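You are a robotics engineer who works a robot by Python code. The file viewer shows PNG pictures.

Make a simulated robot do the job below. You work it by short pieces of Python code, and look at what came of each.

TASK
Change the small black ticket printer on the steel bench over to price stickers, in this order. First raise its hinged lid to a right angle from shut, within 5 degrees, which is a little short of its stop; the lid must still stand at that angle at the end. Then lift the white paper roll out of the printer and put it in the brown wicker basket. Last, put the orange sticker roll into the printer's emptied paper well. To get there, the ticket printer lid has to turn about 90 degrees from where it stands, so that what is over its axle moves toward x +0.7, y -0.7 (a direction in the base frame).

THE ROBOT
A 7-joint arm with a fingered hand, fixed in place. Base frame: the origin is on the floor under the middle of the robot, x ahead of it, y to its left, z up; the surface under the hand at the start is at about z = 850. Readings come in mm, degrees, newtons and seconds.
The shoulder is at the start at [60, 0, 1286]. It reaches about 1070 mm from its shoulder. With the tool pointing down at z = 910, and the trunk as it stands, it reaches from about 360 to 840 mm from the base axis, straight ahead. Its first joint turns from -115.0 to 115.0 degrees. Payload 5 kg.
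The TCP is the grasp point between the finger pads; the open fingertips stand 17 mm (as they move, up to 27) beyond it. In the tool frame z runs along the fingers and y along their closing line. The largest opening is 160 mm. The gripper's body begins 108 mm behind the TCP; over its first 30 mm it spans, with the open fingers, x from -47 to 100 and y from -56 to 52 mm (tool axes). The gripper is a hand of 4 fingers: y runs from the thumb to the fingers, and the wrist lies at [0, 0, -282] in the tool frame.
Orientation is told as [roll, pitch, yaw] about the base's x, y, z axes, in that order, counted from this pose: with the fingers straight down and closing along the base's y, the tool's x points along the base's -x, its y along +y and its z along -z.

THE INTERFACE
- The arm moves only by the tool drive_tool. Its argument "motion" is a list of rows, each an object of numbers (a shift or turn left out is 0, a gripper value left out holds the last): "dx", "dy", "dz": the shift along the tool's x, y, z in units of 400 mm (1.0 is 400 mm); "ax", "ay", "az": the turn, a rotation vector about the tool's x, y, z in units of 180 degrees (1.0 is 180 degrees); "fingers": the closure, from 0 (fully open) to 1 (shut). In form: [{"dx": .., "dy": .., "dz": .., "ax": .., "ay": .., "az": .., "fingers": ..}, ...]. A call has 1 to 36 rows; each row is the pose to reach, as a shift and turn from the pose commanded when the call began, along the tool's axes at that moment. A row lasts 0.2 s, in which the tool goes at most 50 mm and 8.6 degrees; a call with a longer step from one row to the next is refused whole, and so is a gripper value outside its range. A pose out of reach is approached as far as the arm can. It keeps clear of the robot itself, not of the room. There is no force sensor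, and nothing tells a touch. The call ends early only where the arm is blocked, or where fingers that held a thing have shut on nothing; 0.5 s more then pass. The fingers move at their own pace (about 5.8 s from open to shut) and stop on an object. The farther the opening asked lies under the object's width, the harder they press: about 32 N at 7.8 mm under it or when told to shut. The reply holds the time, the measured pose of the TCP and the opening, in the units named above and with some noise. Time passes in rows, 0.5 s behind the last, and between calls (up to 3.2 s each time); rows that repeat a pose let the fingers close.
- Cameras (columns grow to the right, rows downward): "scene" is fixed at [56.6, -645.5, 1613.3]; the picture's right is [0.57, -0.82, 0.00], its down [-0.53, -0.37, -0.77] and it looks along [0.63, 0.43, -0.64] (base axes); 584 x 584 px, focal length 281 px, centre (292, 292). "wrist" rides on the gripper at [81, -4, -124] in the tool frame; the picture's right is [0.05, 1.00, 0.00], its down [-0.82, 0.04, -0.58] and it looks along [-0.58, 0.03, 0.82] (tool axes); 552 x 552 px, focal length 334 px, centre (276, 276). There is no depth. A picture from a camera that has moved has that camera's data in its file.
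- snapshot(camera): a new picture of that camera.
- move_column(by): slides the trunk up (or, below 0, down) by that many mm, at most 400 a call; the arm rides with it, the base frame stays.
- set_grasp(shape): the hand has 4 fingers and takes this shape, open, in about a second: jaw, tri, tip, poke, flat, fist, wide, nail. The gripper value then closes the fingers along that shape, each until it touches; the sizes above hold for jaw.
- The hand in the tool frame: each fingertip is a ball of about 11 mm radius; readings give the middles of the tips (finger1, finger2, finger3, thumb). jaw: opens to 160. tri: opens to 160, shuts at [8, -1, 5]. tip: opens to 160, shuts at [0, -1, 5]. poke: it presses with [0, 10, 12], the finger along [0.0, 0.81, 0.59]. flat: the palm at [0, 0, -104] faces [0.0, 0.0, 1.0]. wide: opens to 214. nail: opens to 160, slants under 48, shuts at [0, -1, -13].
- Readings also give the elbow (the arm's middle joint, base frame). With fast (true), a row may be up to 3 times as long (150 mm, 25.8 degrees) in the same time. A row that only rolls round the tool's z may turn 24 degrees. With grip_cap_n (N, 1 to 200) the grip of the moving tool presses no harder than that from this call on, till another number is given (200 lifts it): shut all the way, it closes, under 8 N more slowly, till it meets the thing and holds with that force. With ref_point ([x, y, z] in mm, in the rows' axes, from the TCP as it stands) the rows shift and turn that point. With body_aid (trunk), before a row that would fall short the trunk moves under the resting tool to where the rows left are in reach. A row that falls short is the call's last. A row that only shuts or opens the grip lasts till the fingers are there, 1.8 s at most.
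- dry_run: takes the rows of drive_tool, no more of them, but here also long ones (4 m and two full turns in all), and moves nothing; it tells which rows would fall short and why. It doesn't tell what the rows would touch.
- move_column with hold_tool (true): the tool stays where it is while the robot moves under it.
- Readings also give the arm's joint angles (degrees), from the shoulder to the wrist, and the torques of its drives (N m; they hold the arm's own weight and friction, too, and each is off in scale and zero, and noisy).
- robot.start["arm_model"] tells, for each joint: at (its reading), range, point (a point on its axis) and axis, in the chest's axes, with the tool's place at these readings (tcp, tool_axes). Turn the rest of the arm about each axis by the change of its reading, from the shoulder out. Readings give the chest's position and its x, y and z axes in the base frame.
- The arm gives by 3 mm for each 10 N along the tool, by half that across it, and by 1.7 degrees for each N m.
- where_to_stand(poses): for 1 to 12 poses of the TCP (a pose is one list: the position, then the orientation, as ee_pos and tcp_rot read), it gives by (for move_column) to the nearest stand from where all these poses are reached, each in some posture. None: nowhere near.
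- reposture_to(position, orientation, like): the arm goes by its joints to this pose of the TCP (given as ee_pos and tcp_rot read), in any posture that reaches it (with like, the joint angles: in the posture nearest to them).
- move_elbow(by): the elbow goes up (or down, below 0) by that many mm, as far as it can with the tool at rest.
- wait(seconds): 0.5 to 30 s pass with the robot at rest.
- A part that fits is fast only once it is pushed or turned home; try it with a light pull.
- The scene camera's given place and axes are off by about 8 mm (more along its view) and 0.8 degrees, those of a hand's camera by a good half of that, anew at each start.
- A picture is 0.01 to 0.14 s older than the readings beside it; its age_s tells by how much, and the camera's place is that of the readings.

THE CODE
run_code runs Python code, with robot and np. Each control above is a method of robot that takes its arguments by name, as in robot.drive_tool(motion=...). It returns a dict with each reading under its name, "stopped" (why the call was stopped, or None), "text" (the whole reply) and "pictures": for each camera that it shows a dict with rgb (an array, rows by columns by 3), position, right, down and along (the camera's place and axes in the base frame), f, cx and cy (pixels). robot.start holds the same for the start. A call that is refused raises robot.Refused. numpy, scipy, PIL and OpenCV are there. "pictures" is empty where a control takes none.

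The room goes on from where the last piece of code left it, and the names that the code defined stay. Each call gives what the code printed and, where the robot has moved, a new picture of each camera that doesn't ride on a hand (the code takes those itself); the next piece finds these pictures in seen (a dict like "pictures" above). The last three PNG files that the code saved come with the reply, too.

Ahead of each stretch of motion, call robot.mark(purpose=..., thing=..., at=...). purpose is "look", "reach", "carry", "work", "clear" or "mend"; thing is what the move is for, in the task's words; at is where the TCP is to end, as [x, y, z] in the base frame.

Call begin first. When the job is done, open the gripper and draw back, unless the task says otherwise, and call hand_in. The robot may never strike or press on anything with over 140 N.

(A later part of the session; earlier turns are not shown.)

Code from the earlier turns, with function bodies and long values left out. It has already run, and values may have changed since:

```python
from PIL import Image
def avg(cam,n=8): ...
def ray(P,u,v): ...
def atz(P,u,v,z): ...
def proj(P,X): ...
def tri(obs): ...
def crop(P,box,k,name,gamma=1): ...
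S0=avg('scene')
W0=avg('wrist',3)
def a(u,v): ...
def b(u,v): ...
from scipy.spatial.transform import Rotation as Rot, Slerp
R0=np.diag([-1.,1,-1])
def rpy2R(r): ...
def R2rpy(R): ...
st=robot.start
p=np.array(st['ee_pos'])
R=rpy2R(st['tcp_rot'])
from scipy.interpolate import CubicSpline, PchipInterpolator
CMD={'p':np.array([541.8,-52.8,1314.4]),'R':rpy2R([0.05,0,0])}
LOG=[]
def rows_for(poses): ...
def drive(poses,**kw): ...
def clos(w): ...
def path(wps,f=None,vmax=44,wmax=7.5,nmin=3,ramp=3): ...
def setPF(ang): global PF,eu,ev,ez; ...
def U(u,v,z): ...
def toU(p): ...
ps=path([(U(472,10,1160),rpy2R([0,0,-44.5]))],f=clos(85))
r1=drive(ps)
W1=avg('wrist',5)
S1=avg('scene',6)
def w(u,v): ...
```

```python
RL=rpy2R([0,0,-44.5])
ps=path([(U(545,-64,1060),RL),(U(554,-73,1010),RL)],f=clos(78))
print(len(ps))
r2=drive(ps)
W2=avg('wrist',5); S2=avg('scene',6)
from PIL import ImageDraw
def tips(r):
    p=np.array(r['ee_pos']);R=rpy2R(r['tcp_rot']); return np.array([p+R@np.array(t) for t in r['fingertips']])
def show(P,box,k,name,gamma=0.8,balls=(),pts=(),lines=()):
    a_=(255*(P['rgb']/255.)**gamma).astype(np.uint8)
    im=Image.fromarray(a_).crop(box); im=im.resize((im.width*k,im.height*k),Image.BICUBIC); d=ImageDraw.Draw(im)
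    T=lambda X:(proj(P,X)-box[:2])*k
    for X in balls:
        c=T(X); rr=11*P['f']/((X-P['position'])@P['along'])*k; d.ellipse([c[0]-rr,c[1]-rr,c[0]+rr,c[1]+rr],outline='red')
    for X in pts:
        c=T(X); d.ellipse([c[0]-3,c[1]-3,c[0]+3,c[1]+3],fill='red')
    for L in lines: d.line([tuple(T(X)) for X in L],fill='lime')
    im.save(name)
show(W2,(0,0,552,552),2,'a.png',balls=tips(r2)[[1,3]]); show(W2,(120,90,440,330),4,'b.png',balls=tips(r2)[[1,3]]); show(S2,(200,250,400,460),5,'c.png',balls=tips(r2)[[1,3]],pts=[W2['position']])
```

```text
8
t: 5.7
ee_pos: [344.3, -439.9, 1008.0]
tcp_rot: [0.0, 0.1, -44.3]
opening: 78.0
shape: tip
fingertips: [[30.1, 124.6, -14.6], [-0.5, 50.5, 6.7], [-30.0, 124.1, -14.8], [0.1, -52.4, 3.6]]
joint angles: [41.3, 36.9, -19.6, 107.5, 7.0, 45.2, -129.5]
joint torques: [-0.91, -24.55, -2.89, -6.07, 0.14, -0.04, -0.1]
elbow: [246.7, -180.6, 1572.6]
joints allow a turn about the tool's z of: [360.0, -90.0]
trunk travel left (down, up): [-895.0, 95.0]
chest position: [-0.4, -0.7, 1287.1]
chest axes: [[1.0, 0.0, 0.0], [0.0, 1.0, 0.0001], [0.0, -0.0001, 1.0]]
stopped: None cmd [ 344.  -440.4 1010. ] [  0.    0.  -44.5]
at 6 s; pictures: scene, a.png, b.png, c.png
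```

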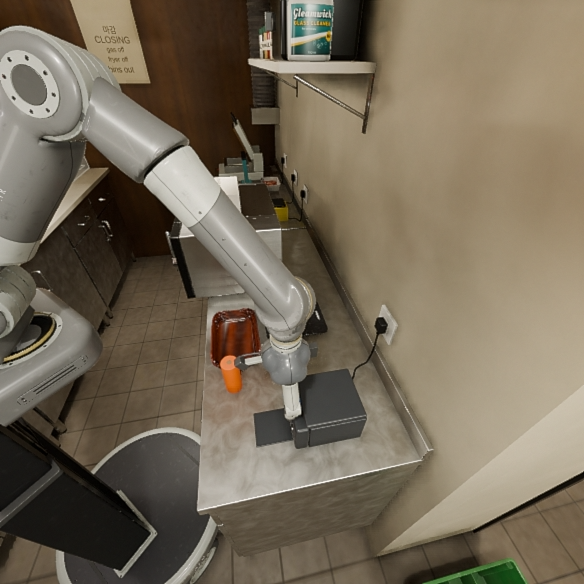

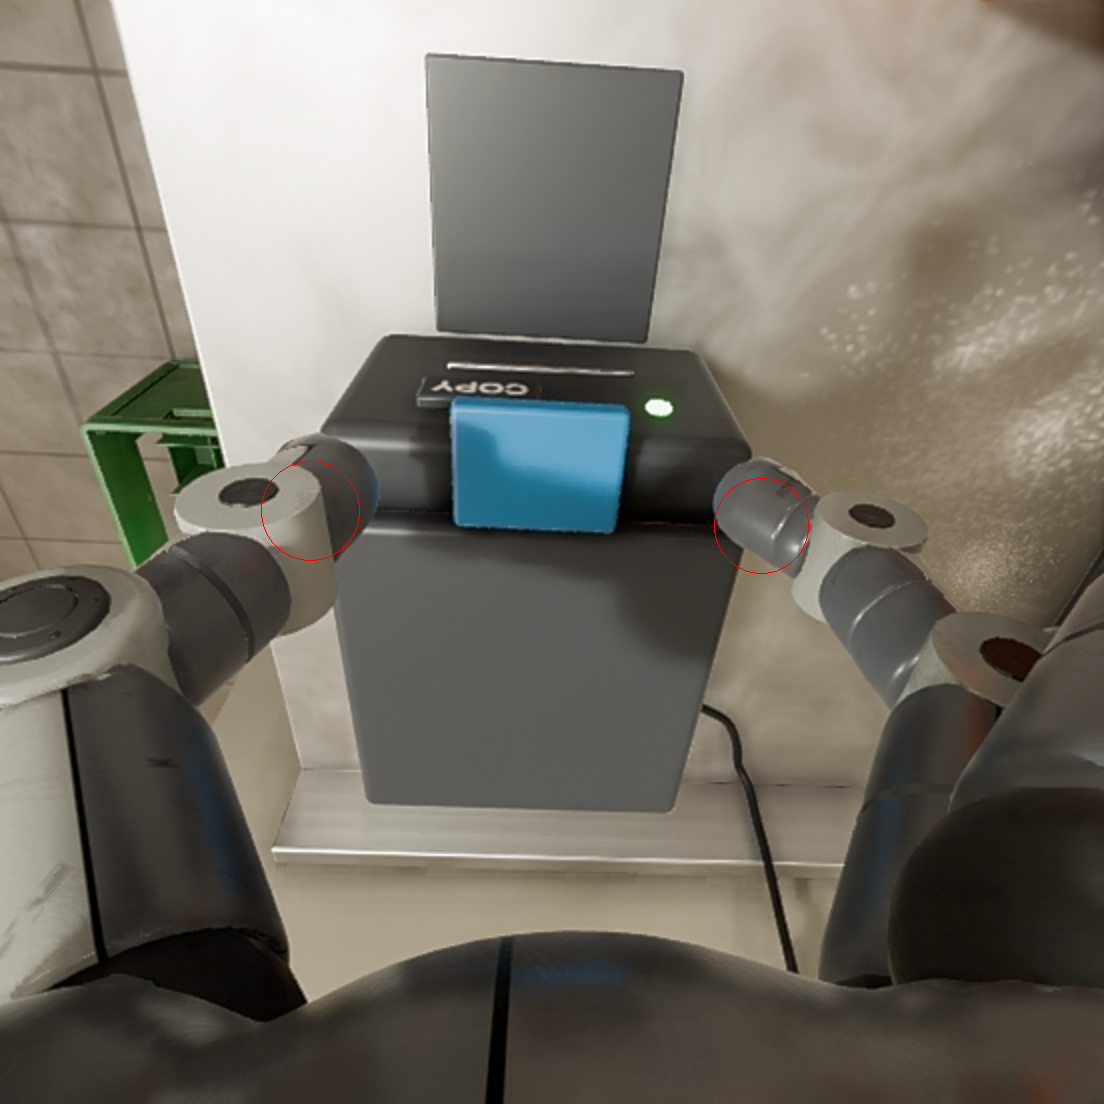

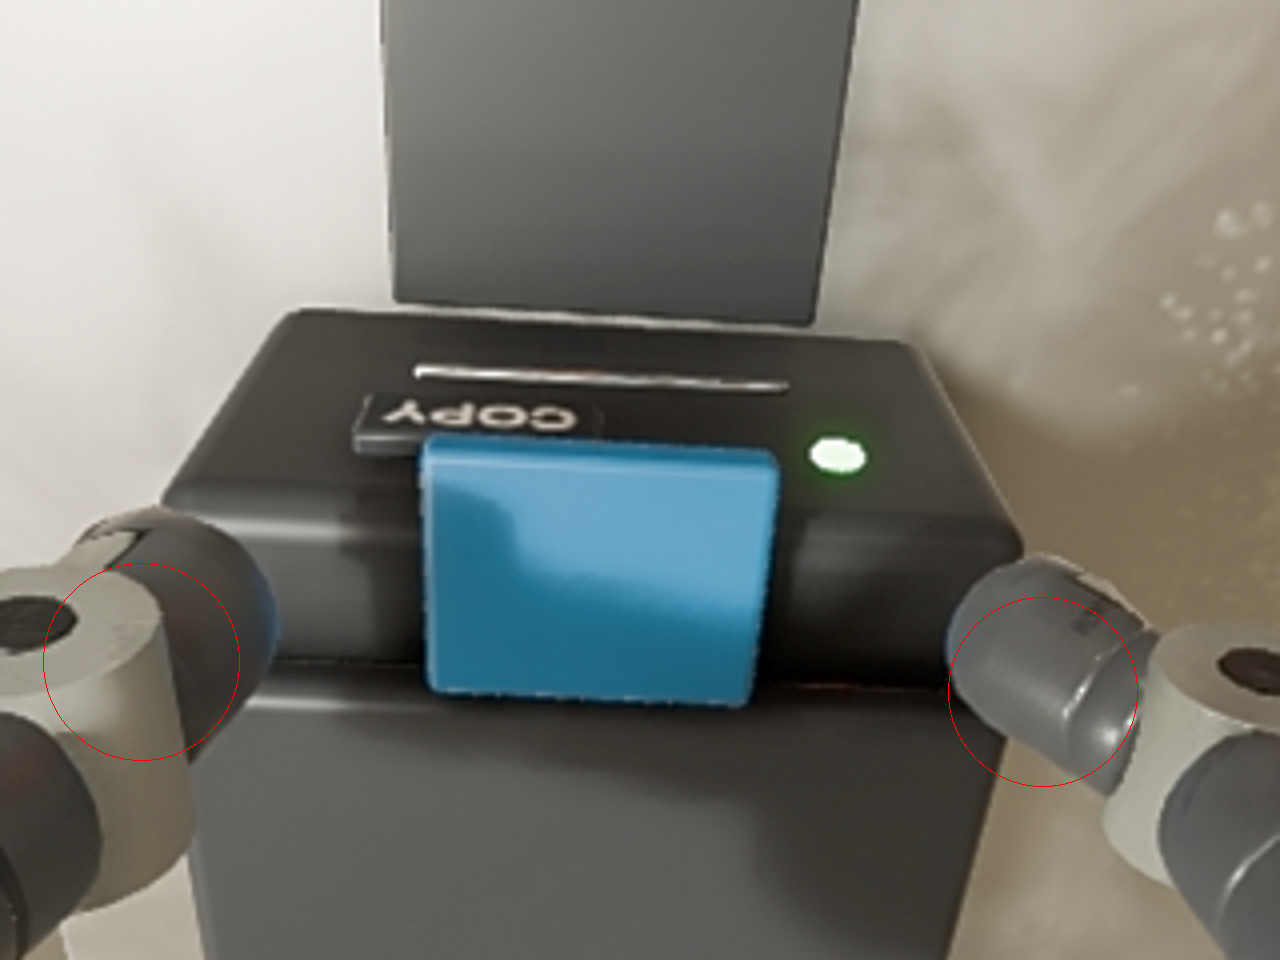

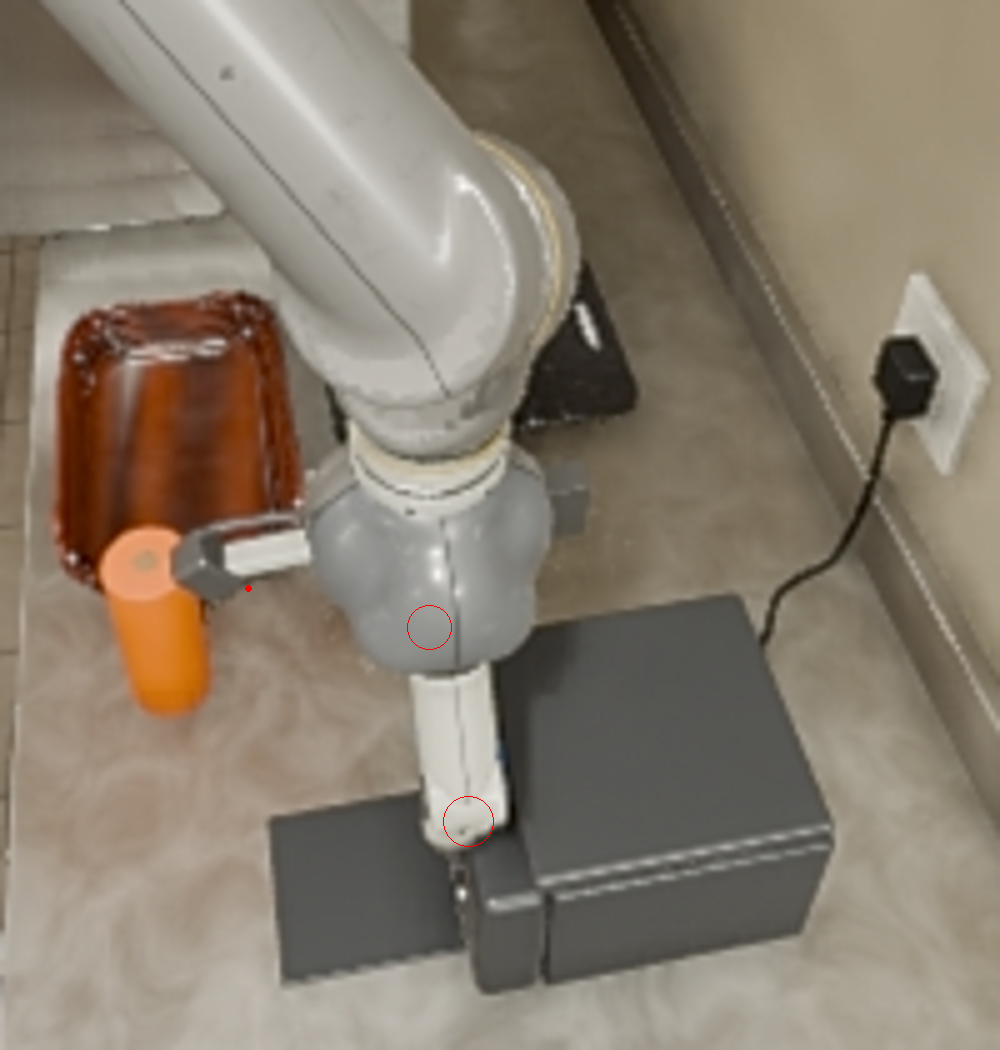

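```python
from scipy.optimize import least_squares
def cr(x0,y0,k): return lambda u,v:(x0+u/k,y0+v/k)
w0c=cr(70,80,5);w1b=cr(290,30,4);w1a=cr(120,100,5);w2c=cr(120,90,4);s0h=cr(140,20,5);s1c=cr(140,150,4);s2c=cr(200,250,5);s0a=cr(190,280,5)
CAM=dict(S=S0,W0=W0,W1=W1,W2=W2)
OBS={
'dA':[('W0',w0c(557,224),.5),('W1',w1b(693,680),.5),('S',b(655,300),.6)],
'dB':[('W0',w0c(704,369),.5),('W1',w1b(871,688),.5),('S',b(641,186),.6)],
'dC':[('W0',w0c(655,421),.5),('W1',w1b(847,759),.5),('S',b(710,178),.6)],
'dD':[('W0',w0c(509,282),.5),('W1',w1b(666,748),.5),('S',b(728,292),.6)],
'T':[('W0',w0c(466,194),.5),('W1',w1b(611,716),.5),('S',b(706,335),.5)],
'logo':[('W0',w0c(305,662),.7),('S',s0a(637,175),.5)],
'tr1':[('W1',w1a(231,66),.5),('W2',w(426,53),.5),('S',a(92,733),.6)],
'tr2':[('W1',w1a(609,87),.5),('W2',w(684,71),.5),('S',a(68,468),.6)],
'tr3':[('W1',w1a(609,464),.6),('W2',w(647,343),.6)],
'tr4':[('W1',w1a(277,447),.6),('W2',w(436,331),.6)],
'led':[('W1',w1a(564,575),.4),('W2',w2c(838,455),.4)],
'sl1':[('W1',w1a(274,509),.6),('W2',w2c(414,371),.6)],
'sl2':[('W1',w1a(556,522),.6),('W2',w2c(788,386),.6)],
'tabFLb':[('W1',w1a(237,571),.6),('W2',w2c(422,433),.6)],
'tabFRb':[('W1',w1a(479,577),.6),('W2',w2c(777,451),.6)],
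'tabFLt':[('W1',w1a(237,590),.8),('W2',w2c(418,464),1),('S',a(330,460),.6)],
'tabFRt':[('W1',w1a(479,597),.8),('W2',w2c(779,482),1),('S',a(303,310),.6)],
'tabBR':[('W1',w1a(486,753),.6),('W2',w2c(750,708),.6),('S',a(424,286),.6)],
'tabBL':[('W2',w2c(428,693),.6),('S',a(458,436),.6)],
'BL':[('W1',w1a(172,1194),.7),('W2',w(367,803),.7),('S',a(970,478),.7)],
'BR':[('W1',w1a(660,1214),.7),('W2',w(673,814),.7),('S',a(822,110),.7)],
'FR':[('W1',w1a(665,765),1),('S',a(402,180),.7)],
'bench':[('W1',w(274,684),1),('W2',w(301,768),1),('S',w(843,919),1)],
'splash':[('W1',w(253,738),1),('W2',w(272,853),1),('S',w(863,901),1.5)],
'crate':[('W1',w(99,432),1),('W2',w(81,427),1)],
'mw1':[('W0',w(451,692),.8),('S',w(562,457),.8)],
'mw2':[('W0',w(483,488),1),('S',w(564,577),.8)],
'roll':[('W1',w1b(219,229),.4),('S',b(308,606),.4)],
}
KN=[('S',tips(st)[0],s0h(190,888),.7),('S',tips(st)[1],s0h(233,872),.7),('S',tips(st)[2],s0h(275,855),.7),('S',tips(st)[3],s0h(474,947),.7),
    ('S',tips(r1)[3],s1c(412,795),1),('S',tips(r2)[3],s2c(452,822),1),
    ('W2',tips(r2)[3],w2c(175,612),3),('W2',tips(r2)[1],w2c(1047,648),3)]
def corr(P,x,scene=None):
    if scene is None: scene=P['rgb'].shape[0]==584
    c=x[:6] if scene else x[6:12]
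    M=np.c_[P['right'],P['down'],P['along']]; M2=M@Rot.from_rotvec(np.radians(c[3:])).as_matrix()
    Q=dict(P); Q['position']=P['position']+M@c[:3]; Q['right'],Q['down'],Q['along']=M2.T; return Q
def BA():
    names=list(OBS)
    x0=np.r_[np.zeros(12),np.concatenate([tri([(CAM[c],*uv) for c,uv,s in OBS[n]])[0] for n in names])]
    def res(x):
        C={k:corr(P,x) for k,P in CAM.items()}
        r=[x[:12]/np.array([6,6,10,.6,.6,.6,4,4,5,.35,.35,.35])]
        for i,n in enumerate(names):
            for c,uv,s in OBS[n]: r.append((proj(C[c],x[12+3*i:15+3*i])-uv)/s)
        for c,X,uv,s in KN: r.append((proj(C[c],X)-uv)/s)
        return np.concatenate(r)
    o=least_squares(res,x0,loss='soft_l1'); cov=np.linalg.inv(o.jac.T@o.jac); sd=np.sqrt(np.diag(cov))
    print(np.round(o.x[:12],2).tolist(),sd[:12],'rms',np.sqrt(np.mean(o.fun**2)))
    PT={n:o.x[12+3*i:15+3*i] for i,n in enumerate(names)}
    for i,n in enumerate(names): print(n,toU(PT[n]),sd[12+3*i:15+3*i])
    print(o.fun[-2*len(KN):])
    return o.x[:12],PT
XC,PT=BA()
```

```text
[-0.63, 1.96, 4.03, -0.01, 0.76, -0.15, -1.19, 5.37, -1.79, 0.03, 0.05, 0.34] [3.3 3.3 2.1 0.2 0.2 0.1 1.2 1.1 1.9 0.1 0.1 0.1] rms 0.41894051273035626
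dA [554.5 265.8 865.1] [1.7 1.2 2.7]
dB [554.7 327.5 864.4] [1.8 1.3 2.8]
dC [578.9 327.4 868.5] [1.9 1.3 2.8]
dD [580.  266.2 864.2] [1.7 1.3 2.8]
T [567.5 241.  868. ] [1.6 1.2 2.6]
logo [742.8 296.2 866.5] [2.6 1.9 3.6]
tr1 [ 470.1 -118.1  855.3] [1.1 1.  3. ]
tr2 [470.4 -29.9 852.9] [1.1 1.  2.8]
tr3 [563.9 -30.3 854.1] [1.7 1.2 4.5]
tr4 [ 564.5 -119.8  851.2] [1.5 2.8 7.5]
led [562.6 -35.3 926.9] [1.5 1.1 2.8]
sl1 [ 562.5 -109.3  897.3] [1.6 2.5 6.3]
sl2 [562.5 -40.4 895.9] [1.7 1.2 4. ]
tabFLb [547.2 -99.4 963.8] [1.6 2.1 4.8]
tabFRb [549.7 -50.1 957.5] [1.6 1.2 3.2]
tabFLt [551.  -99.8 965.2] [1.5 1.4 3. ]
tabFRt [552.1 -49.8 962.6] [1.6 1.2 3.1]
tabBR [589.9 -50.  963.1] [1.7 1.2 2.7]
tabBL [588.8 -99.9 964.3] [1.6 1.5 2.8]
BL [ 733.6 -141.8  963.2] [2.1 2.  2.7]
BR [736.2  -8.9 962.5] [2.5 1.7 2.7]
FR [591.4  -9.7 962.4] [2.1 1.6 3.6]
bench [ 864.5 -225.5  849.5] [3.  3.8 4.2]
splash [ 870.3 -226.5  906.9] [3.  4.2 3.8]
crate [ 922.3 -736.8  230.7] [ 22.1 125.1 145.5]
mw1 [ 639.9  481.6 1137.5] [3.9 1.8 3.7]
mw2 [643.2 484.  861. ] [5.4 2.4 7.7]
roll [422.8  64.9 970.3] [1.2 1.1 3.1]
[-0.6  0.1  0.   0.1  0.4  0.8 -0.4 -0.1  0.7 -0.6 -0.4 -0.2 -1.6  0.5
 -0.  -0.2]
at 6 s; pictures: none, as the robot has not moved
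```

```python
def sync(r): CMD['p']=np.array(r['ee_pos'],float); CMD['R']=rpy2R(r['tcp_rot'])
sync(r2)
RL=rpy2R([0,0,-44.9])
G=U(566,-74,964)
robot.mark(purpose='reach',thing='ticket printer lid',at=G.tolist())
ps=path([(G,RL)],f=clos(66),vmax=25,ramp=2.5)
ps.append((G,RL,1.0))
r3=drive(ps,grip_cap_n=10)
def look(n=4):
    return corr(avg('wrist',n),XC),corr(avg('scene',n+2),XC)
W3,S3=look()
print(toU(tips(r3)))
show(W3,(0,0,552,552),2,'a.png',balls=tips(r3)[[1,3]]); show(S3,(230,320,390,460),6,'c.png',balls=tips(r3)[[1,3]])
```

```text
t: 8.7
ee_pos: [352.8, -451.3, 967.3]
tcp_rot: [-0.2, -0.4, -45.2]
opening: 46.8
shape: tip
fingertips: [[30.0, 111.0, -2.0], [0.0, 31.8, 5.8], [-30.5, 111.0, -3.0], [-0.2, -35.7, 3.5]]
joint angles: [41.9, 42.6, -18.9, 105.1, 11.3, 41.3, -129.4]
joint torques: [-1.03, -22.34, -1.94, -4.73, 0.27, 0.18, -0.12]
elbow: [265.7, -205.4, 1545.2]
joints allow a turn about the tool's z of: [360.0, -90.0]
trunk travel left (down, up): [-895.0, 95.0]
chest position: [-0.7, -0.3, 1287.5]
chest axes: [[1.0, 0.0, 0.0003], [0.0, 1.0, -0.0002], [-0.0003, 0.0002, 1.0]]
stopped: None cmd [ 351.8 -449.5  964. ] [  0.    0.  -44.9]
[[ 539.3   36.8  968.7]
 [ 568.4  -42.8  961.4]
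 [ 599.8   36.   970.1]
 [ 567.7 -110.3  963.9]]
at 9 s; pictures: scene, a.png, c.png
```

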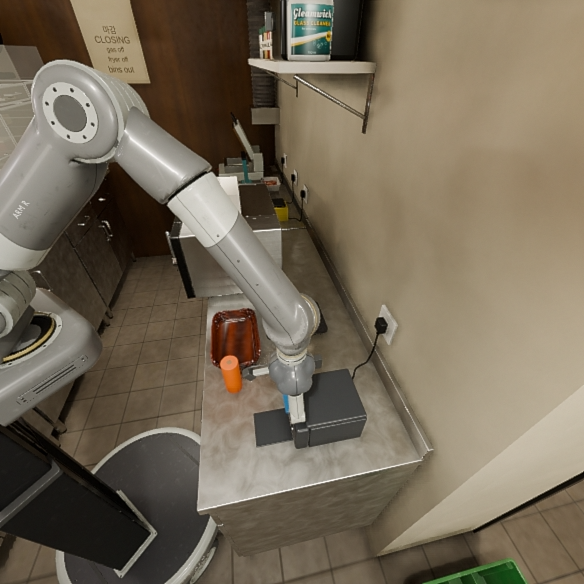

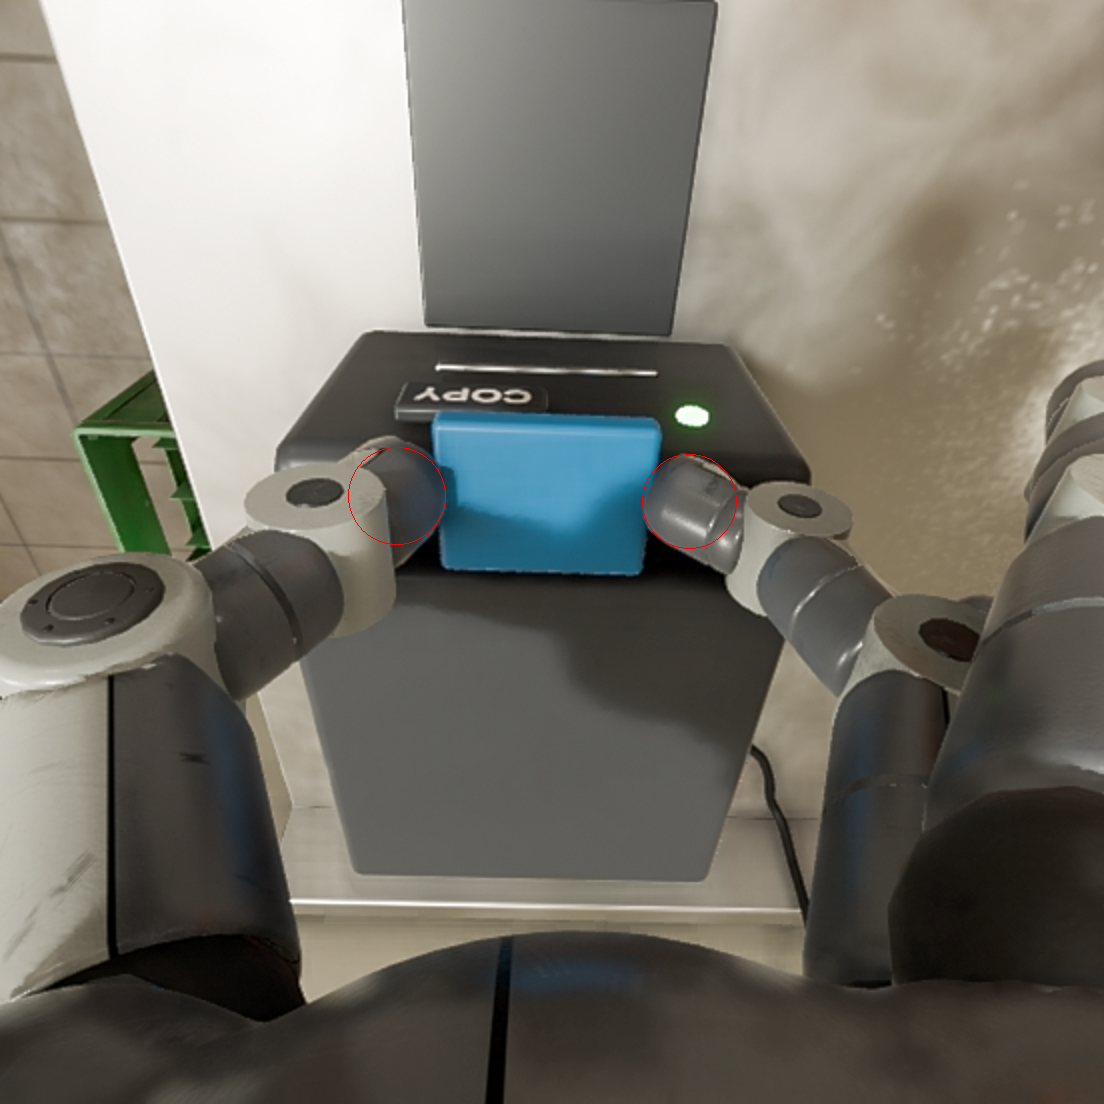

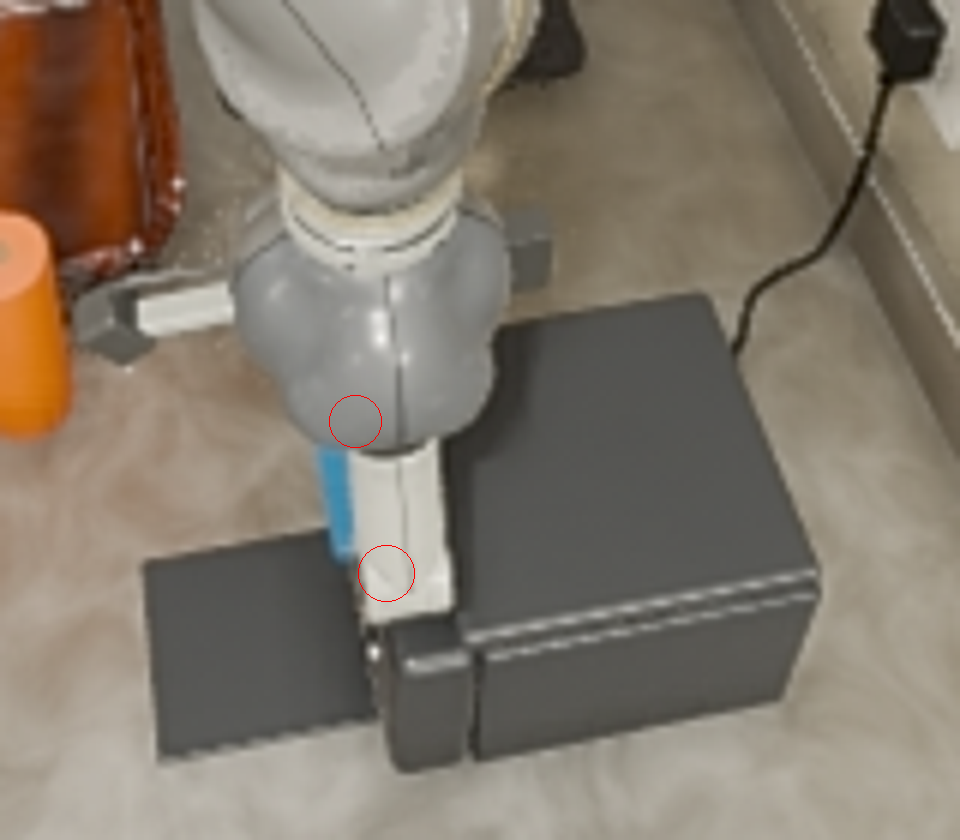

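```python
W3r=avg('wrist',5)
show(W3,(120,150,420,310),4,'a.png',gamma=0.6)
W2c=corr(W2,XC);W1c=corr(W1,XC);Sc=corr(S0,XC)
print(toU(tri([(W2c,*w2c(838,455)),(W1c,*w1a(564,575)),(W3,*w(692,415))])[0]),proj(W3,PT['led'])*2)
for n in ['tabFLt','tabFRt','tabBR','tabBL','BL','BR','tr3','tr4']: print(n,proj(W3,PT[n])*2)
def atv(P,u,v,vv):
    d=ray(P,u,v); return toU(P['position']+d*(vv-P['position']@ev)/(d@ev))
for n,p in dict(nose_top=(420,600),nose_top_back=(503,590),nose_bot=(410,750),body_top=(522,594),body_bot=(515,736),lid_top=(503,572),lid_back=(970,478),body_back=(972,508),bb=(922,652)).items(): print(n,atv(Sc,*a(*p),-141.5))
print(atv(W3,*w(277,452),-141.5),atv(W3,*w(810,470),-9))
for i in range(3):
    r=robot.snapshot(camera='wrist'); print({k:r[k] for k in r if k not in('pictures','text')})
```

```text
[563.9 -35.6 923.4] [699.2 417.4]
tabFLt [437.3 432.7]
tabFRt [669.8 438.8]
tabBR [649.  577.9]
tabBL [447.8 572. ]
BL [357.7 876.8]
BR [711.4 884.9]
tr3 [676.1 336.9]
tr4 [428.6 327.5]
nose_top [ 568.4 -141.5  957.7]
nose_top_back [ 592.9 -141.5  953.3]
nose_bot [ 567.7 -141.5  853. ]
body_top [ 598.8 -141.5  948.2]
body_bot [ 602.  -141.5  846.4]
lid_top [ 592.4 -141.5  964.9]
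lid_back [ 733.8 -141.5  964.8]
body_back [ 738.3 -141.5  944.4]
bb [ 740.2 -141.5  844. ]
[ 564.9 -141.5  949.7] [568.4  -9.  944.1]
{'stopped': None, 'taken': ''}
{'stopped': None, 'taken': ''}
{'stopped': None, 'taken': ''}
at 9 s; pictures: a.png
```

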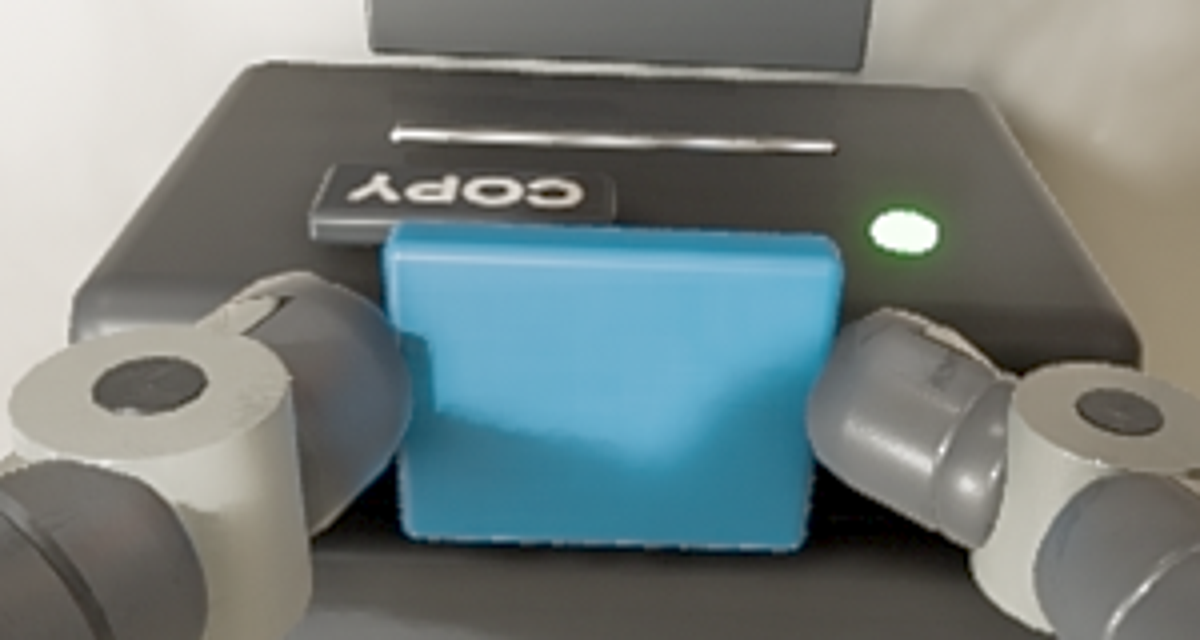

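```python
H=np.array([735.,955.]); P0=np.array([568.,962.5])
def lidpt(p,th,H_=None):
    H_=H if H_ is None else H_
    t=np.radians(th); d=np.asarray(p,float)-H_; return H_+np.array([d[0]*np.cos(t)+d[1]*np.sin(t),-d[0]*np.sin(t)+d[1]*np.cos(t)])
def arc(t0,t1,n,rp=2.5):
    t=np.linspace(0,n,2001); v=np.sin(np.pi/2*np.clip(np.minimum(t,n-t)/rp,0,1))**2; x=np.cumsum(v); x/=x[-1]
    out=[]
    for th in t0+(t1-t0)*np.interp(np.arange(1,n+1),t,x):
        q=lidpt(P0,th); out.append((U(q[0],-74.5,q[1]+4.7),RL,1.0))
    return out
robot.mark(purpose='work',thing='ticket printer lid',at=arc(0,90,5)[-1][0].tolist())
r4=drive(arc(0,35,9))
W4,S4=look()
def lidlines(th,H_=None):
    L=[]
    for (u0,u1,v0,v1) in [(590,735,-141.5,-9),(550,590,-100,-50)]:
        A=lidpt((u0,963.5),th,H_);B=lidpt((u1,963.5),th,H_)
        L.append([U(A[0],v0,A[1]),U(A[0],v1,A[1]),U(B[0],v1,B[1]),U(B[0],v0,B[1]),U(A[0],v0,A[1])])
    return L
print(toU(tips(r4)))
show(W4,(0,0,552,552),2,'a.png',gamma=.65,lines=lidlines(35)); show(S4,(240,300,400,460),6,'c.png',gamma=.65,lines=lidlines(35))
```

```text
t: 10.9
ee_pos: [378.1, -476.2, 1062.0]
tcp_rot: [-0.1, 0.0, -45.2]
opening: 46.9
shape: tip
fingertips: [[30.1, 95.7, 3.8], [0.0, 31.8, 5.8], [-30.0, 95.2, 3.6], [-0.2, -35.7, 3.5]]
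joint angles: [40.1, 37.0, -21.5, 97.2, 1.8, 57.2, -129.1]
joint torques: [-0.36, -24.85, -3.7, -8.93, 0.16, -0.08, -0.05]
elbow: [250.1, -182.6, 1574.5]
joints allow a turn about the tool's z of: [360.0, -80.0]
trunk travel left (down, up): [-895.0, 95.0]
chest position: [-0.3, -0.5, 1287.5]
chest axes: [[1.0, 0.0001, 0.0], [-0.0001, 1.0, 0.0], [0.0, 0.0, 1.0]]
stopped: None cmd [ 377.5 -475.4 1061.6] [  0.    0.  -44.9]
[[ 574.5   21.4 1058. ]
 [ 603.8  -42.8 1056.1]
 [ 634.6   20.2 1058.2]
 [ 603.2 -110.3 1058.6]]
at 11 s; pictures: scene, a.png, c.png
```

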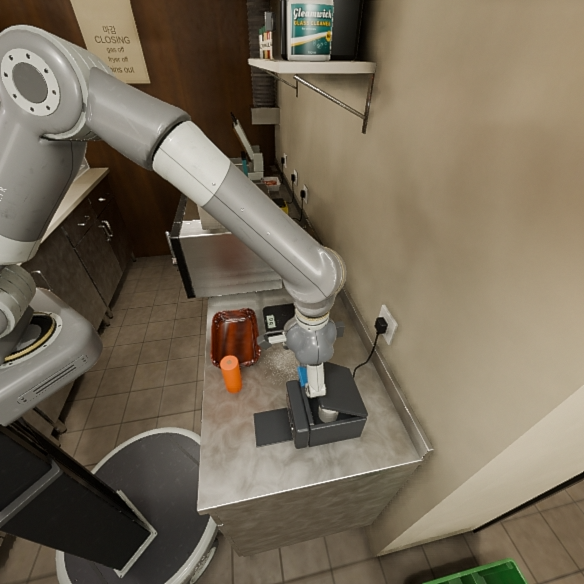

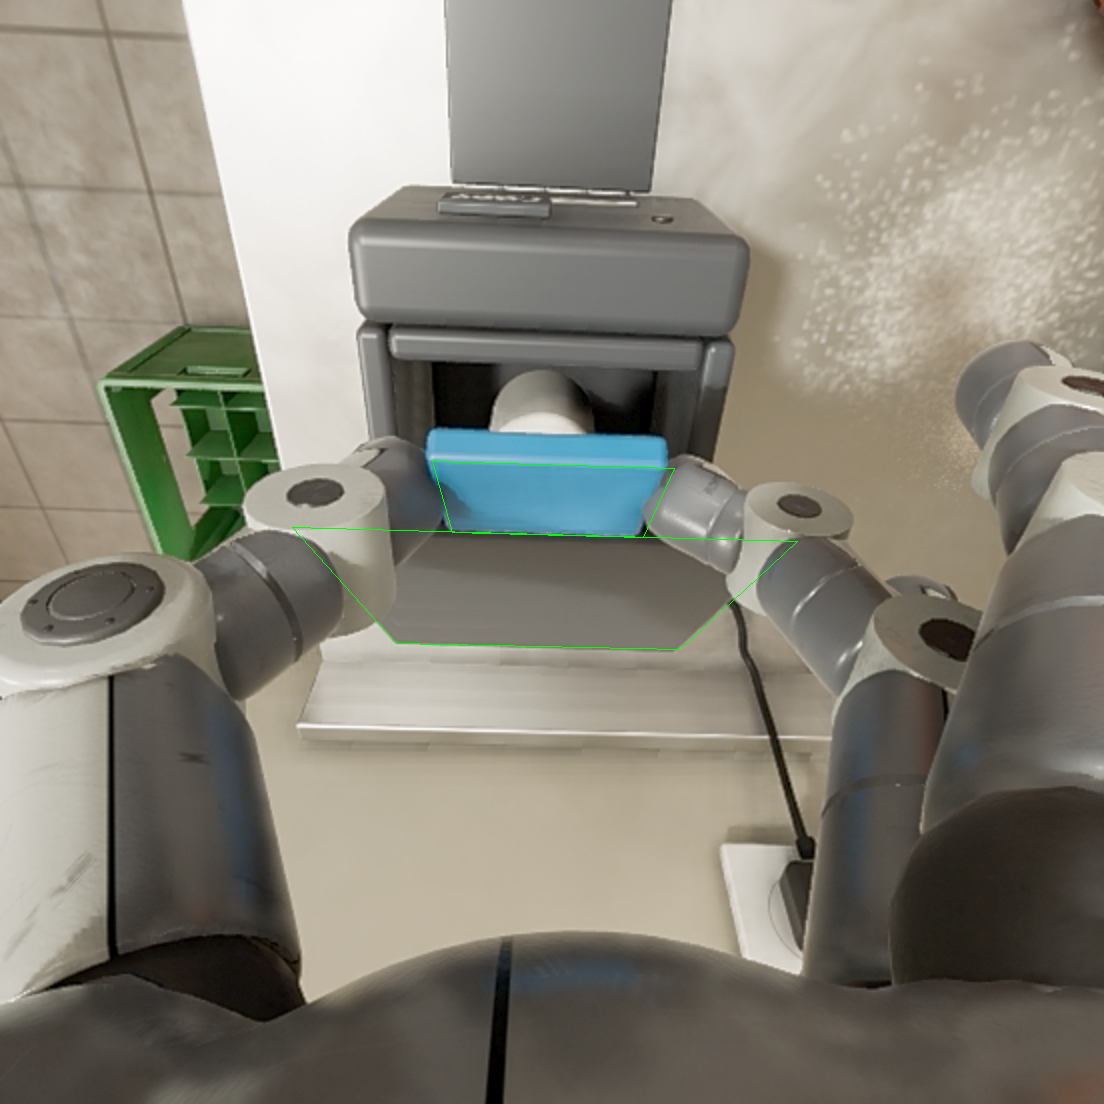

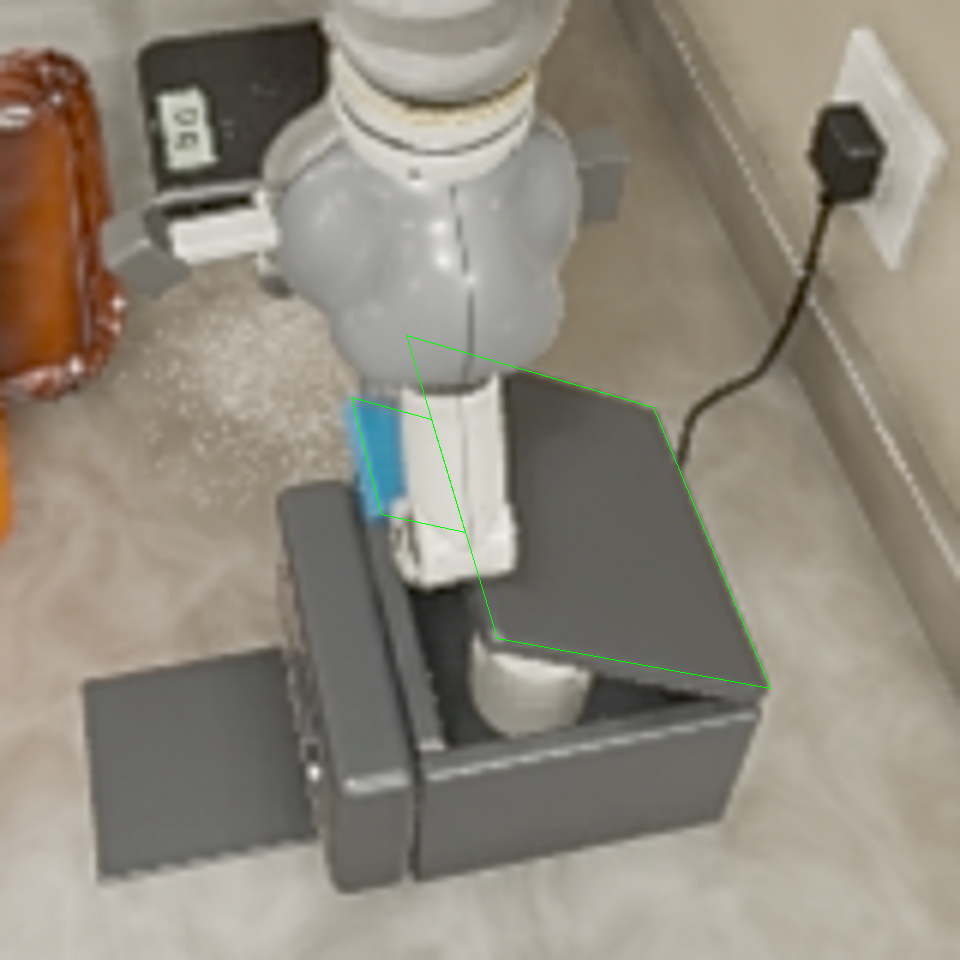

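```python
r5=drive(arc(35,90,12))
W5,S5=look()
print(toU(tips(r5)))
show(W5,(0,0,552,552),2,'a.png',gamma=.65,lines=lidlines(90)); show(S5,(270,300,430,460),6,'c.png',gamma=.65,lines=lidlines(90))
```

```text
t: 13.6
ee_pos: [478.8, -574.9, 1129.0]
tcp_rot: [-0.1, 0.1, -45.2]
opening: 46.4
shape: tip
fingertips: [[30.1, 95.7, 3.8], [0.0, 31.8, 5.8], [-30.0, 95.2, 3.6], [-0.2, -35.7, 3.5]]
joint angles: [43.5, 52.6, -21.7, 57.6, -7.2, 86.4, -132.7]
joint torques: [-2.06, -32.43, -3.13, -9.37, 0.73, 0.14, -0.02]
elbow: [286.6, -239.9, 1490.8]
joints allow a turn about the tool's z of: [360.0, -50.0]
trunk travel left (down, up): [-895.0, 95.0]
chest position: [-0.4, -0.9, 1286.9]
chest axes: [[1.0, 0.0001, 0.0], [-0.0001, 1.0, 0.0003], [0.0, -0.0003, 1.0]]
stopped: None cmd [ 477.4 -573.6 1126.7] [  0.    0.  -44.9]
[[ 715.5   21.6 1125.1]
 [ 744.8  -42.7 1123.1]
 [ 775.6   20.4 1125.2]
 [ 744.2 -110.2 1125.6]]
at 14 s; pictures: scene, a.png, c.png
```

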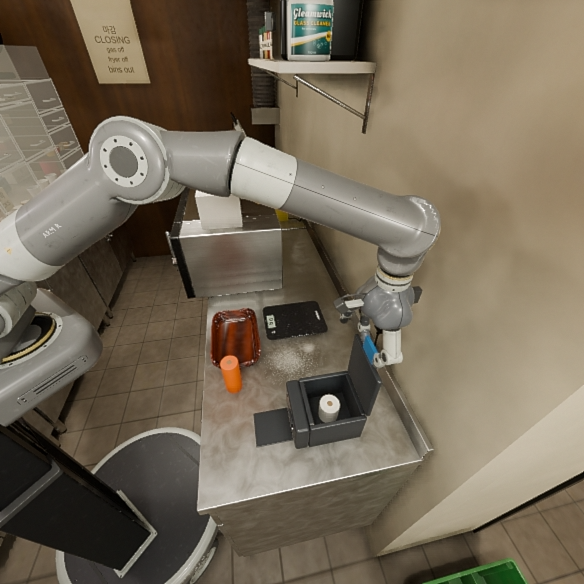

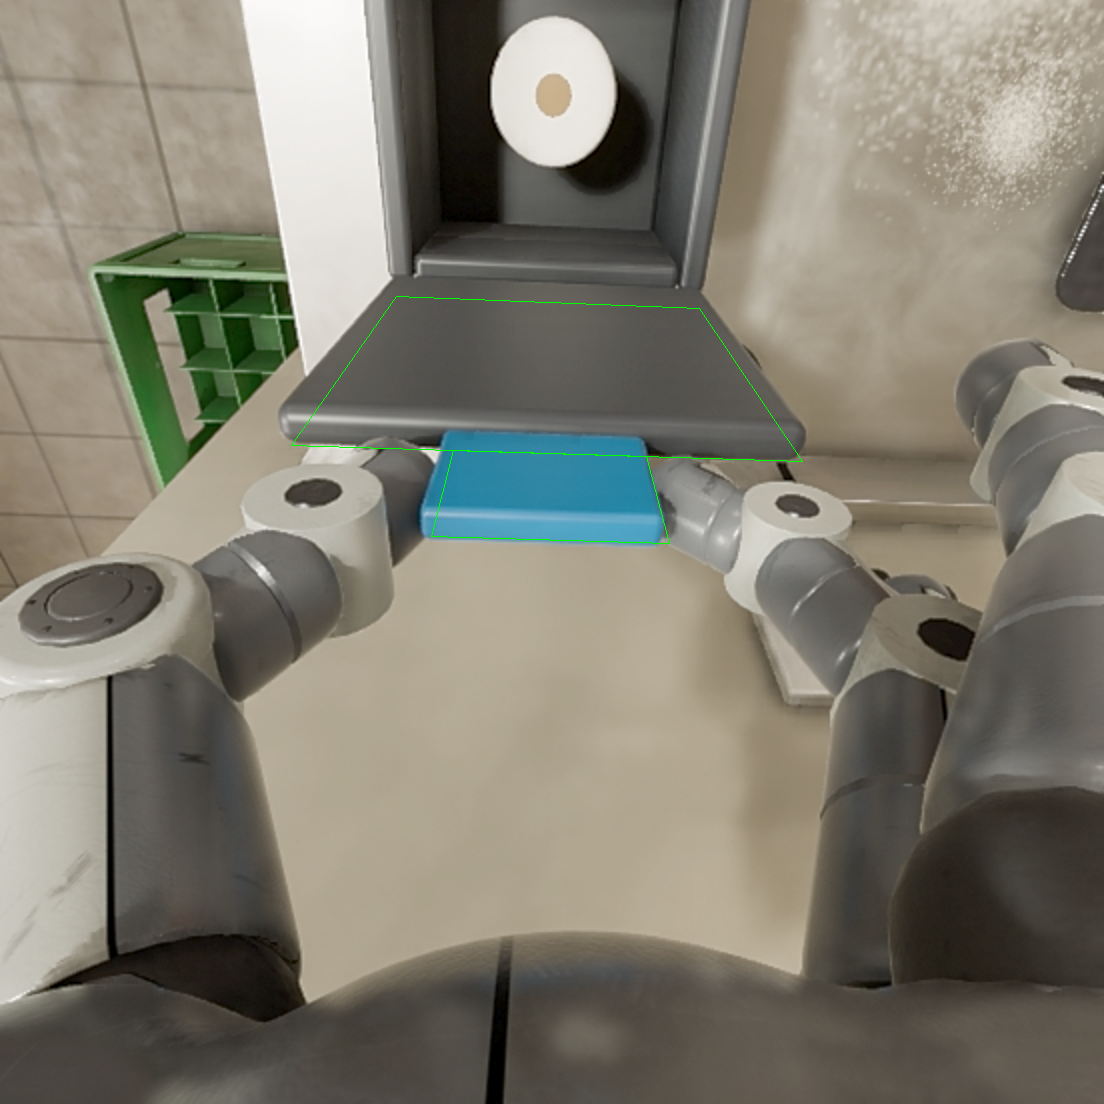

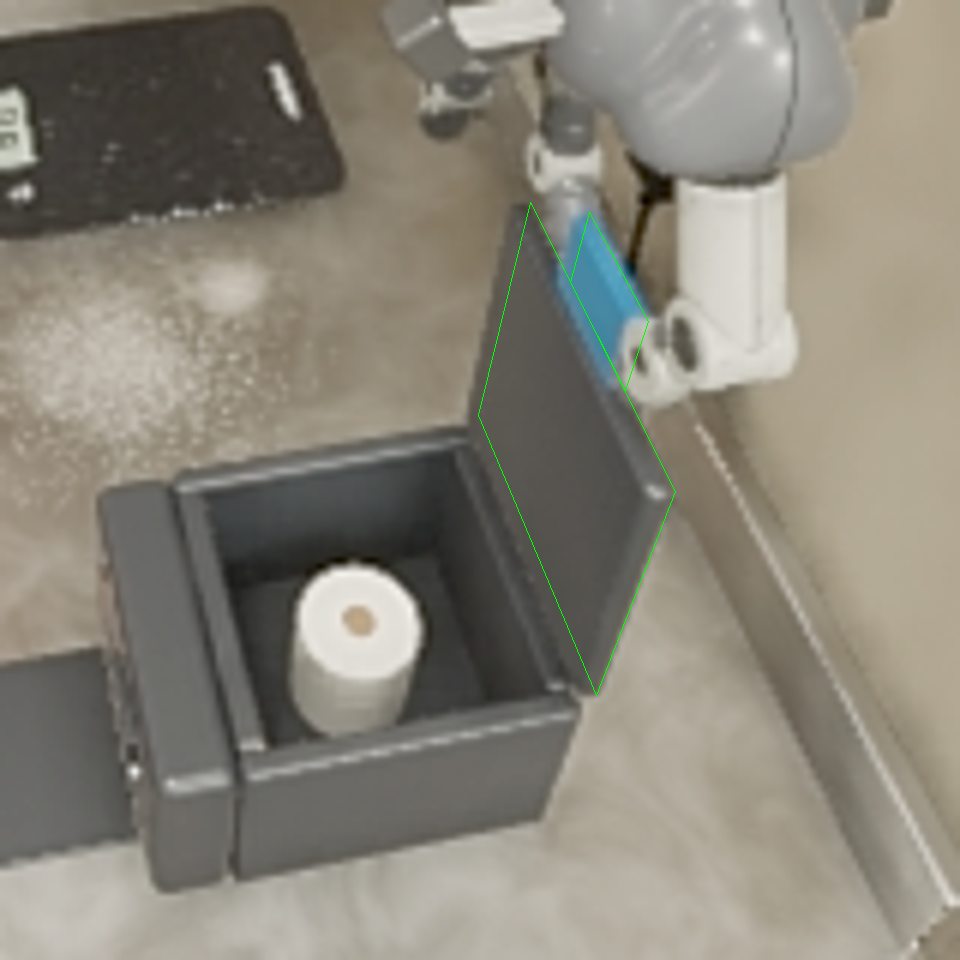

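```python
s5=cr(270,300,6)
X,e=tri([(W5,*w(553.5,95)),(S5,*s5(358,620))]); WR=toU(X); print('white top',WR,e)
print('dia',np.linalg.norm(atz(W5,*w(491,92),X[2])-atz(W5,*w(617,96),X[2])))
for z in (855,860,865): print('white base front',z,toU(atz(W4,*w(542,370),z)),toU(atz(S5,*s5(350,736),z)), 'floor',toU(atz(W5,*w(441,222),z)),toU(atz(W5,*w(652,231),z)),toU(atz(S5,*s5(435,555),z)))
print('rim',[toU(atz(W5,*w(*p),951)) for p in [(413,258),(680,266),(397,0),(718,0),(368,0),(750,0)]],[toU(atz(W4,*w(*p),951)) for p in [(392,359),(701,369)]])
print('lid corners',toU(tri([(W5,*w(281,415)),(S5,*s5(655,495))])[0]),toU(tri([(W5,*w(804,432)),(S5,*s5(513,206))])[0]),toU(tri([(W5,*w(393,276)),(S5,*s5(578,690))])[0]))
print('basket corners')
for n,obs in dict(farback=[(W0,w(484,291)),(S0,b(490,118))],).items():
    print(toU(tri([(corr(P,XC),*uv) for P,uv in obs])[0]))
for z in (880,900,920): print(z,[toU(atz(W1c,*w(*p),z))[:2] for p in [(738,230),(900,348),(900,10)]],[toU(atz(Sc,*b(*p),z))[:2] for p in [(400,650),(578,400),(146,400),(340,135)]],[toU(atz(corr(W0,XC),*w(*p),z))[:2] for p in [(550,237),(350,175),(560,60)]])
show(W5,(170,0,400,160),5,'a.png',gamma=.55)
```

```text
white top [669.  -75.7 920.8] [array([ 0.1, -0.1]), array([ 0., -0.])]
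dia 52.208724508525385
white base front 855 [646.5 -77.3 855. ] [665.9 -94.9 855. ] floor [ 729.2 -134.3  855. ] [729.5 -18.8 855. ] [732.8 -18.  855. ]
white base front 860 [644.6 -77.3 860. ] [664.7 -97.1 860. ] floor [ 728.4 -133.6  860. ] [728.7 -19.6 860. ] [731.2 -20.6 860. ]
white base front 865 [642.8 -77.4 865. ] [663.6 -99.2 865. ] floor [ 727.6 -132.9  865. ] [727.9 -20.3 865. ] [729.7 -23.3 865. ]
rim [array([ 728.2, -133.6,  951. ]), array([727.3, -19.3, 951. ]), array([ 643.2, -132.3,  951. ]), array([638.9, -18.9, 951. ]), array([ 643.5, -142.5,  951. ]), array([638.4,  -7.6, 951. ])] [array([ 609. , -132.4,  951. ]), array([608.8, -19. , 951. ])]
lid corners [ 735.1 -142.  1101.1] [ 734.1  -12.1 1103.3] [ 734.1 -140.7  961.8]
basket corners
[497.3 349.7 896.5]
880 [array([456.1, 113.8]), array([516.6, 227.6]), array([357.5, 170.7])] [array([443.6, 109.6]), array([514.9, 207.5]), array([357.5, 237.9]), array([433.8, 368. ])] [array([436.6, 359. ]), array([516. , 228.3]), array([356.7, 282.9])]
900 [array([453.1, 108.4]), array([510.7, 216.6]), array([359.3, 162.5])] [array([444.9,  95.1]), array([514.3, 190.3]), array([361.2, 219.9]), array([435.5, 346.4])] [array([434.3, 356.4]), array([510.8, 230.3]), array([357.2, 283. ])]
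920 [array([450.1, 103. ]), array([504.7, 205.6]), array([361.2, 154.3])] [array([446.3,  80.6]), array([513.7, 173.1]), array([364.9, 201.9]), array([437.1, 324.9])] [array([431.9, 353.8]), array([505.6, 232.4]), array([357.7, 283.1])]
at 14 s; pictures: a.png
```

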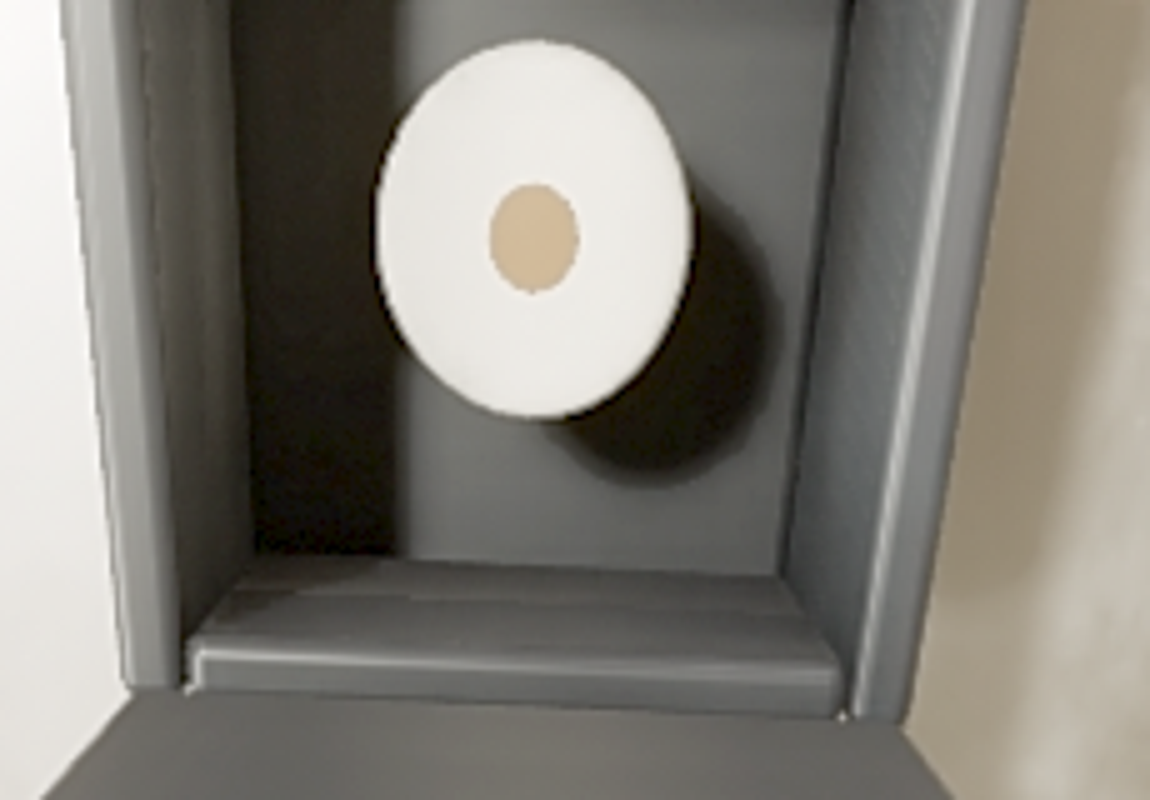

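```python
def toT(r,X): return rpy2R(r['tcp_rot']).T@(X-np.array(r['ee_pos']))
for n,wp,sp in [('thumb dist',(313,493),(637,360)),('thumb mid',(90,601),(680,343)),('fing dist',(797,505),(535,162))]:
    X,e=tri([(W5,*w(*wp)),(S5,*s5(*sp))]); print(n,toT(r5,X),e)
def atx(r,P,u,v,x):
    R=rpy2R(r['tcp_rot']); o=toT(r,P['position']); d=R.T@ray(P,u,v); t=(x-o[0])/d[0]; return o+d*t
W0c=corr(W0,XC)
for n,wp,sp in [('thumb dist',(92,484),(440,908)),('thumb mid',(55,608),(398,826)),('f1 dist',(1060,380),(165,855))]:
    X,e=tri([(W0c,*w(*wp)),(Sc,*s0h(*sp))]); print('open',n,toT(st,X),e)
for x in (10,12,14,16):
  print(x)
  for nm,r,P,L in [('47',r5,W5,[(313,493),(243,508),(90,601),(213,590),(797,505),(852,520),(945,639),(873,625)]),('78',r2,W2c,[(248,493),(175,510),(42,617),(165,600),(872,517),(928,532),(1010,660),(931,645)])]:
    print(nm,[atx(r,P,*w(*p),x)[1:].round().tolist() for p in L])
show(S5,(325,270,425,380),9,'a.png',gamma=.8)
```

```text
thumb dist [ 15.2 -45.4 -19.3] [array([ 0. , -0.3]), array([ 0., -0.])]
thumb mid [ 17.7 -65.4 -55. ] [array([ 0., -0.]), array([ 0., -0.])]
fing dist [ 15.7  45.7 -18.1] [array([0.1, 0.5]), array([-0.1,  0. ])]
open thumb dist [ 12.  -85.3 -18.4] [array([ 0.4, -0.8]), array([ 0.1, -0.1])]
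open thumb mid [ 15.2 -68.2 -56.3] [array([ 1.4, -2.9]), array([ 0.2, -0.3])]
open f1 dist [ 38.8  89.9 -14.2] [array([ 2.5, -1.4]), array([0.3, 0. ])]
10
47 [[-49.0, -11.0], [-60.0, -17.0], [-73.0, -46.0], [-56.0, -42.0], [50.0, -8.0], [60.0, -13.0], [62.0, -48.0], [51.0, -45.0]]
78 [[-59.0, -16.0], [-70.0, -23.0], [-75.0, -53.0], [-60.0, -48.0], [64.0, -15.0], [73.0, -20.0], [69.0, -55.0], [58.0, -53.0]]
12
47 [[-47.0, -14.0], [-58.0, -20.0], [-71.0, -48.0], [-54.0, -45.0], [49.0, -11.0], [58.0, -16.0], [60.0, -51.0], [50.0, -48.0]]
78 [[-57.0, -19.0], [-68.0, -26.0], [-73.0, -55.0], [-58.0, -51.0], [62.0, -19.0], [71.0, -23.0], [67.0, -58.0], [57.0, -55.0]]
14
47 [[-46.0, -17.0], [-57.0, -24.0], [-69.0, -51.0], [-53.0, -47.0], [47.0, -15.0], [56.0, -20.0], [58.0, -53.0], [48.0, -50.0]]
78 [[-56.0, -22.0], [-66.0, -29.0], [-71.0, -57.0], [-56.0, -53.0], [60.0, -22.0], [69.0, -26.0], [65.0, -60.0], [55.0, -57.0]]
16
47 [[-45.0, -21.0], [-55.0, -27.0], [-67.0, -53.0], [-51.0, -50.0], [46.0, -18.0], [55.0, -23.0], [56.0, -55.0], [46.0, -52.0]]
78 [[-54.0, -26.0], [-64.0, -32.0], [-69.0, -60.0], [-55.0, -55.0], [58.0, -25.0], [67.0, -30.0], [63.0, -62.0], [53.0, -59.0]]
at 14 s; pictures: a.png
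```

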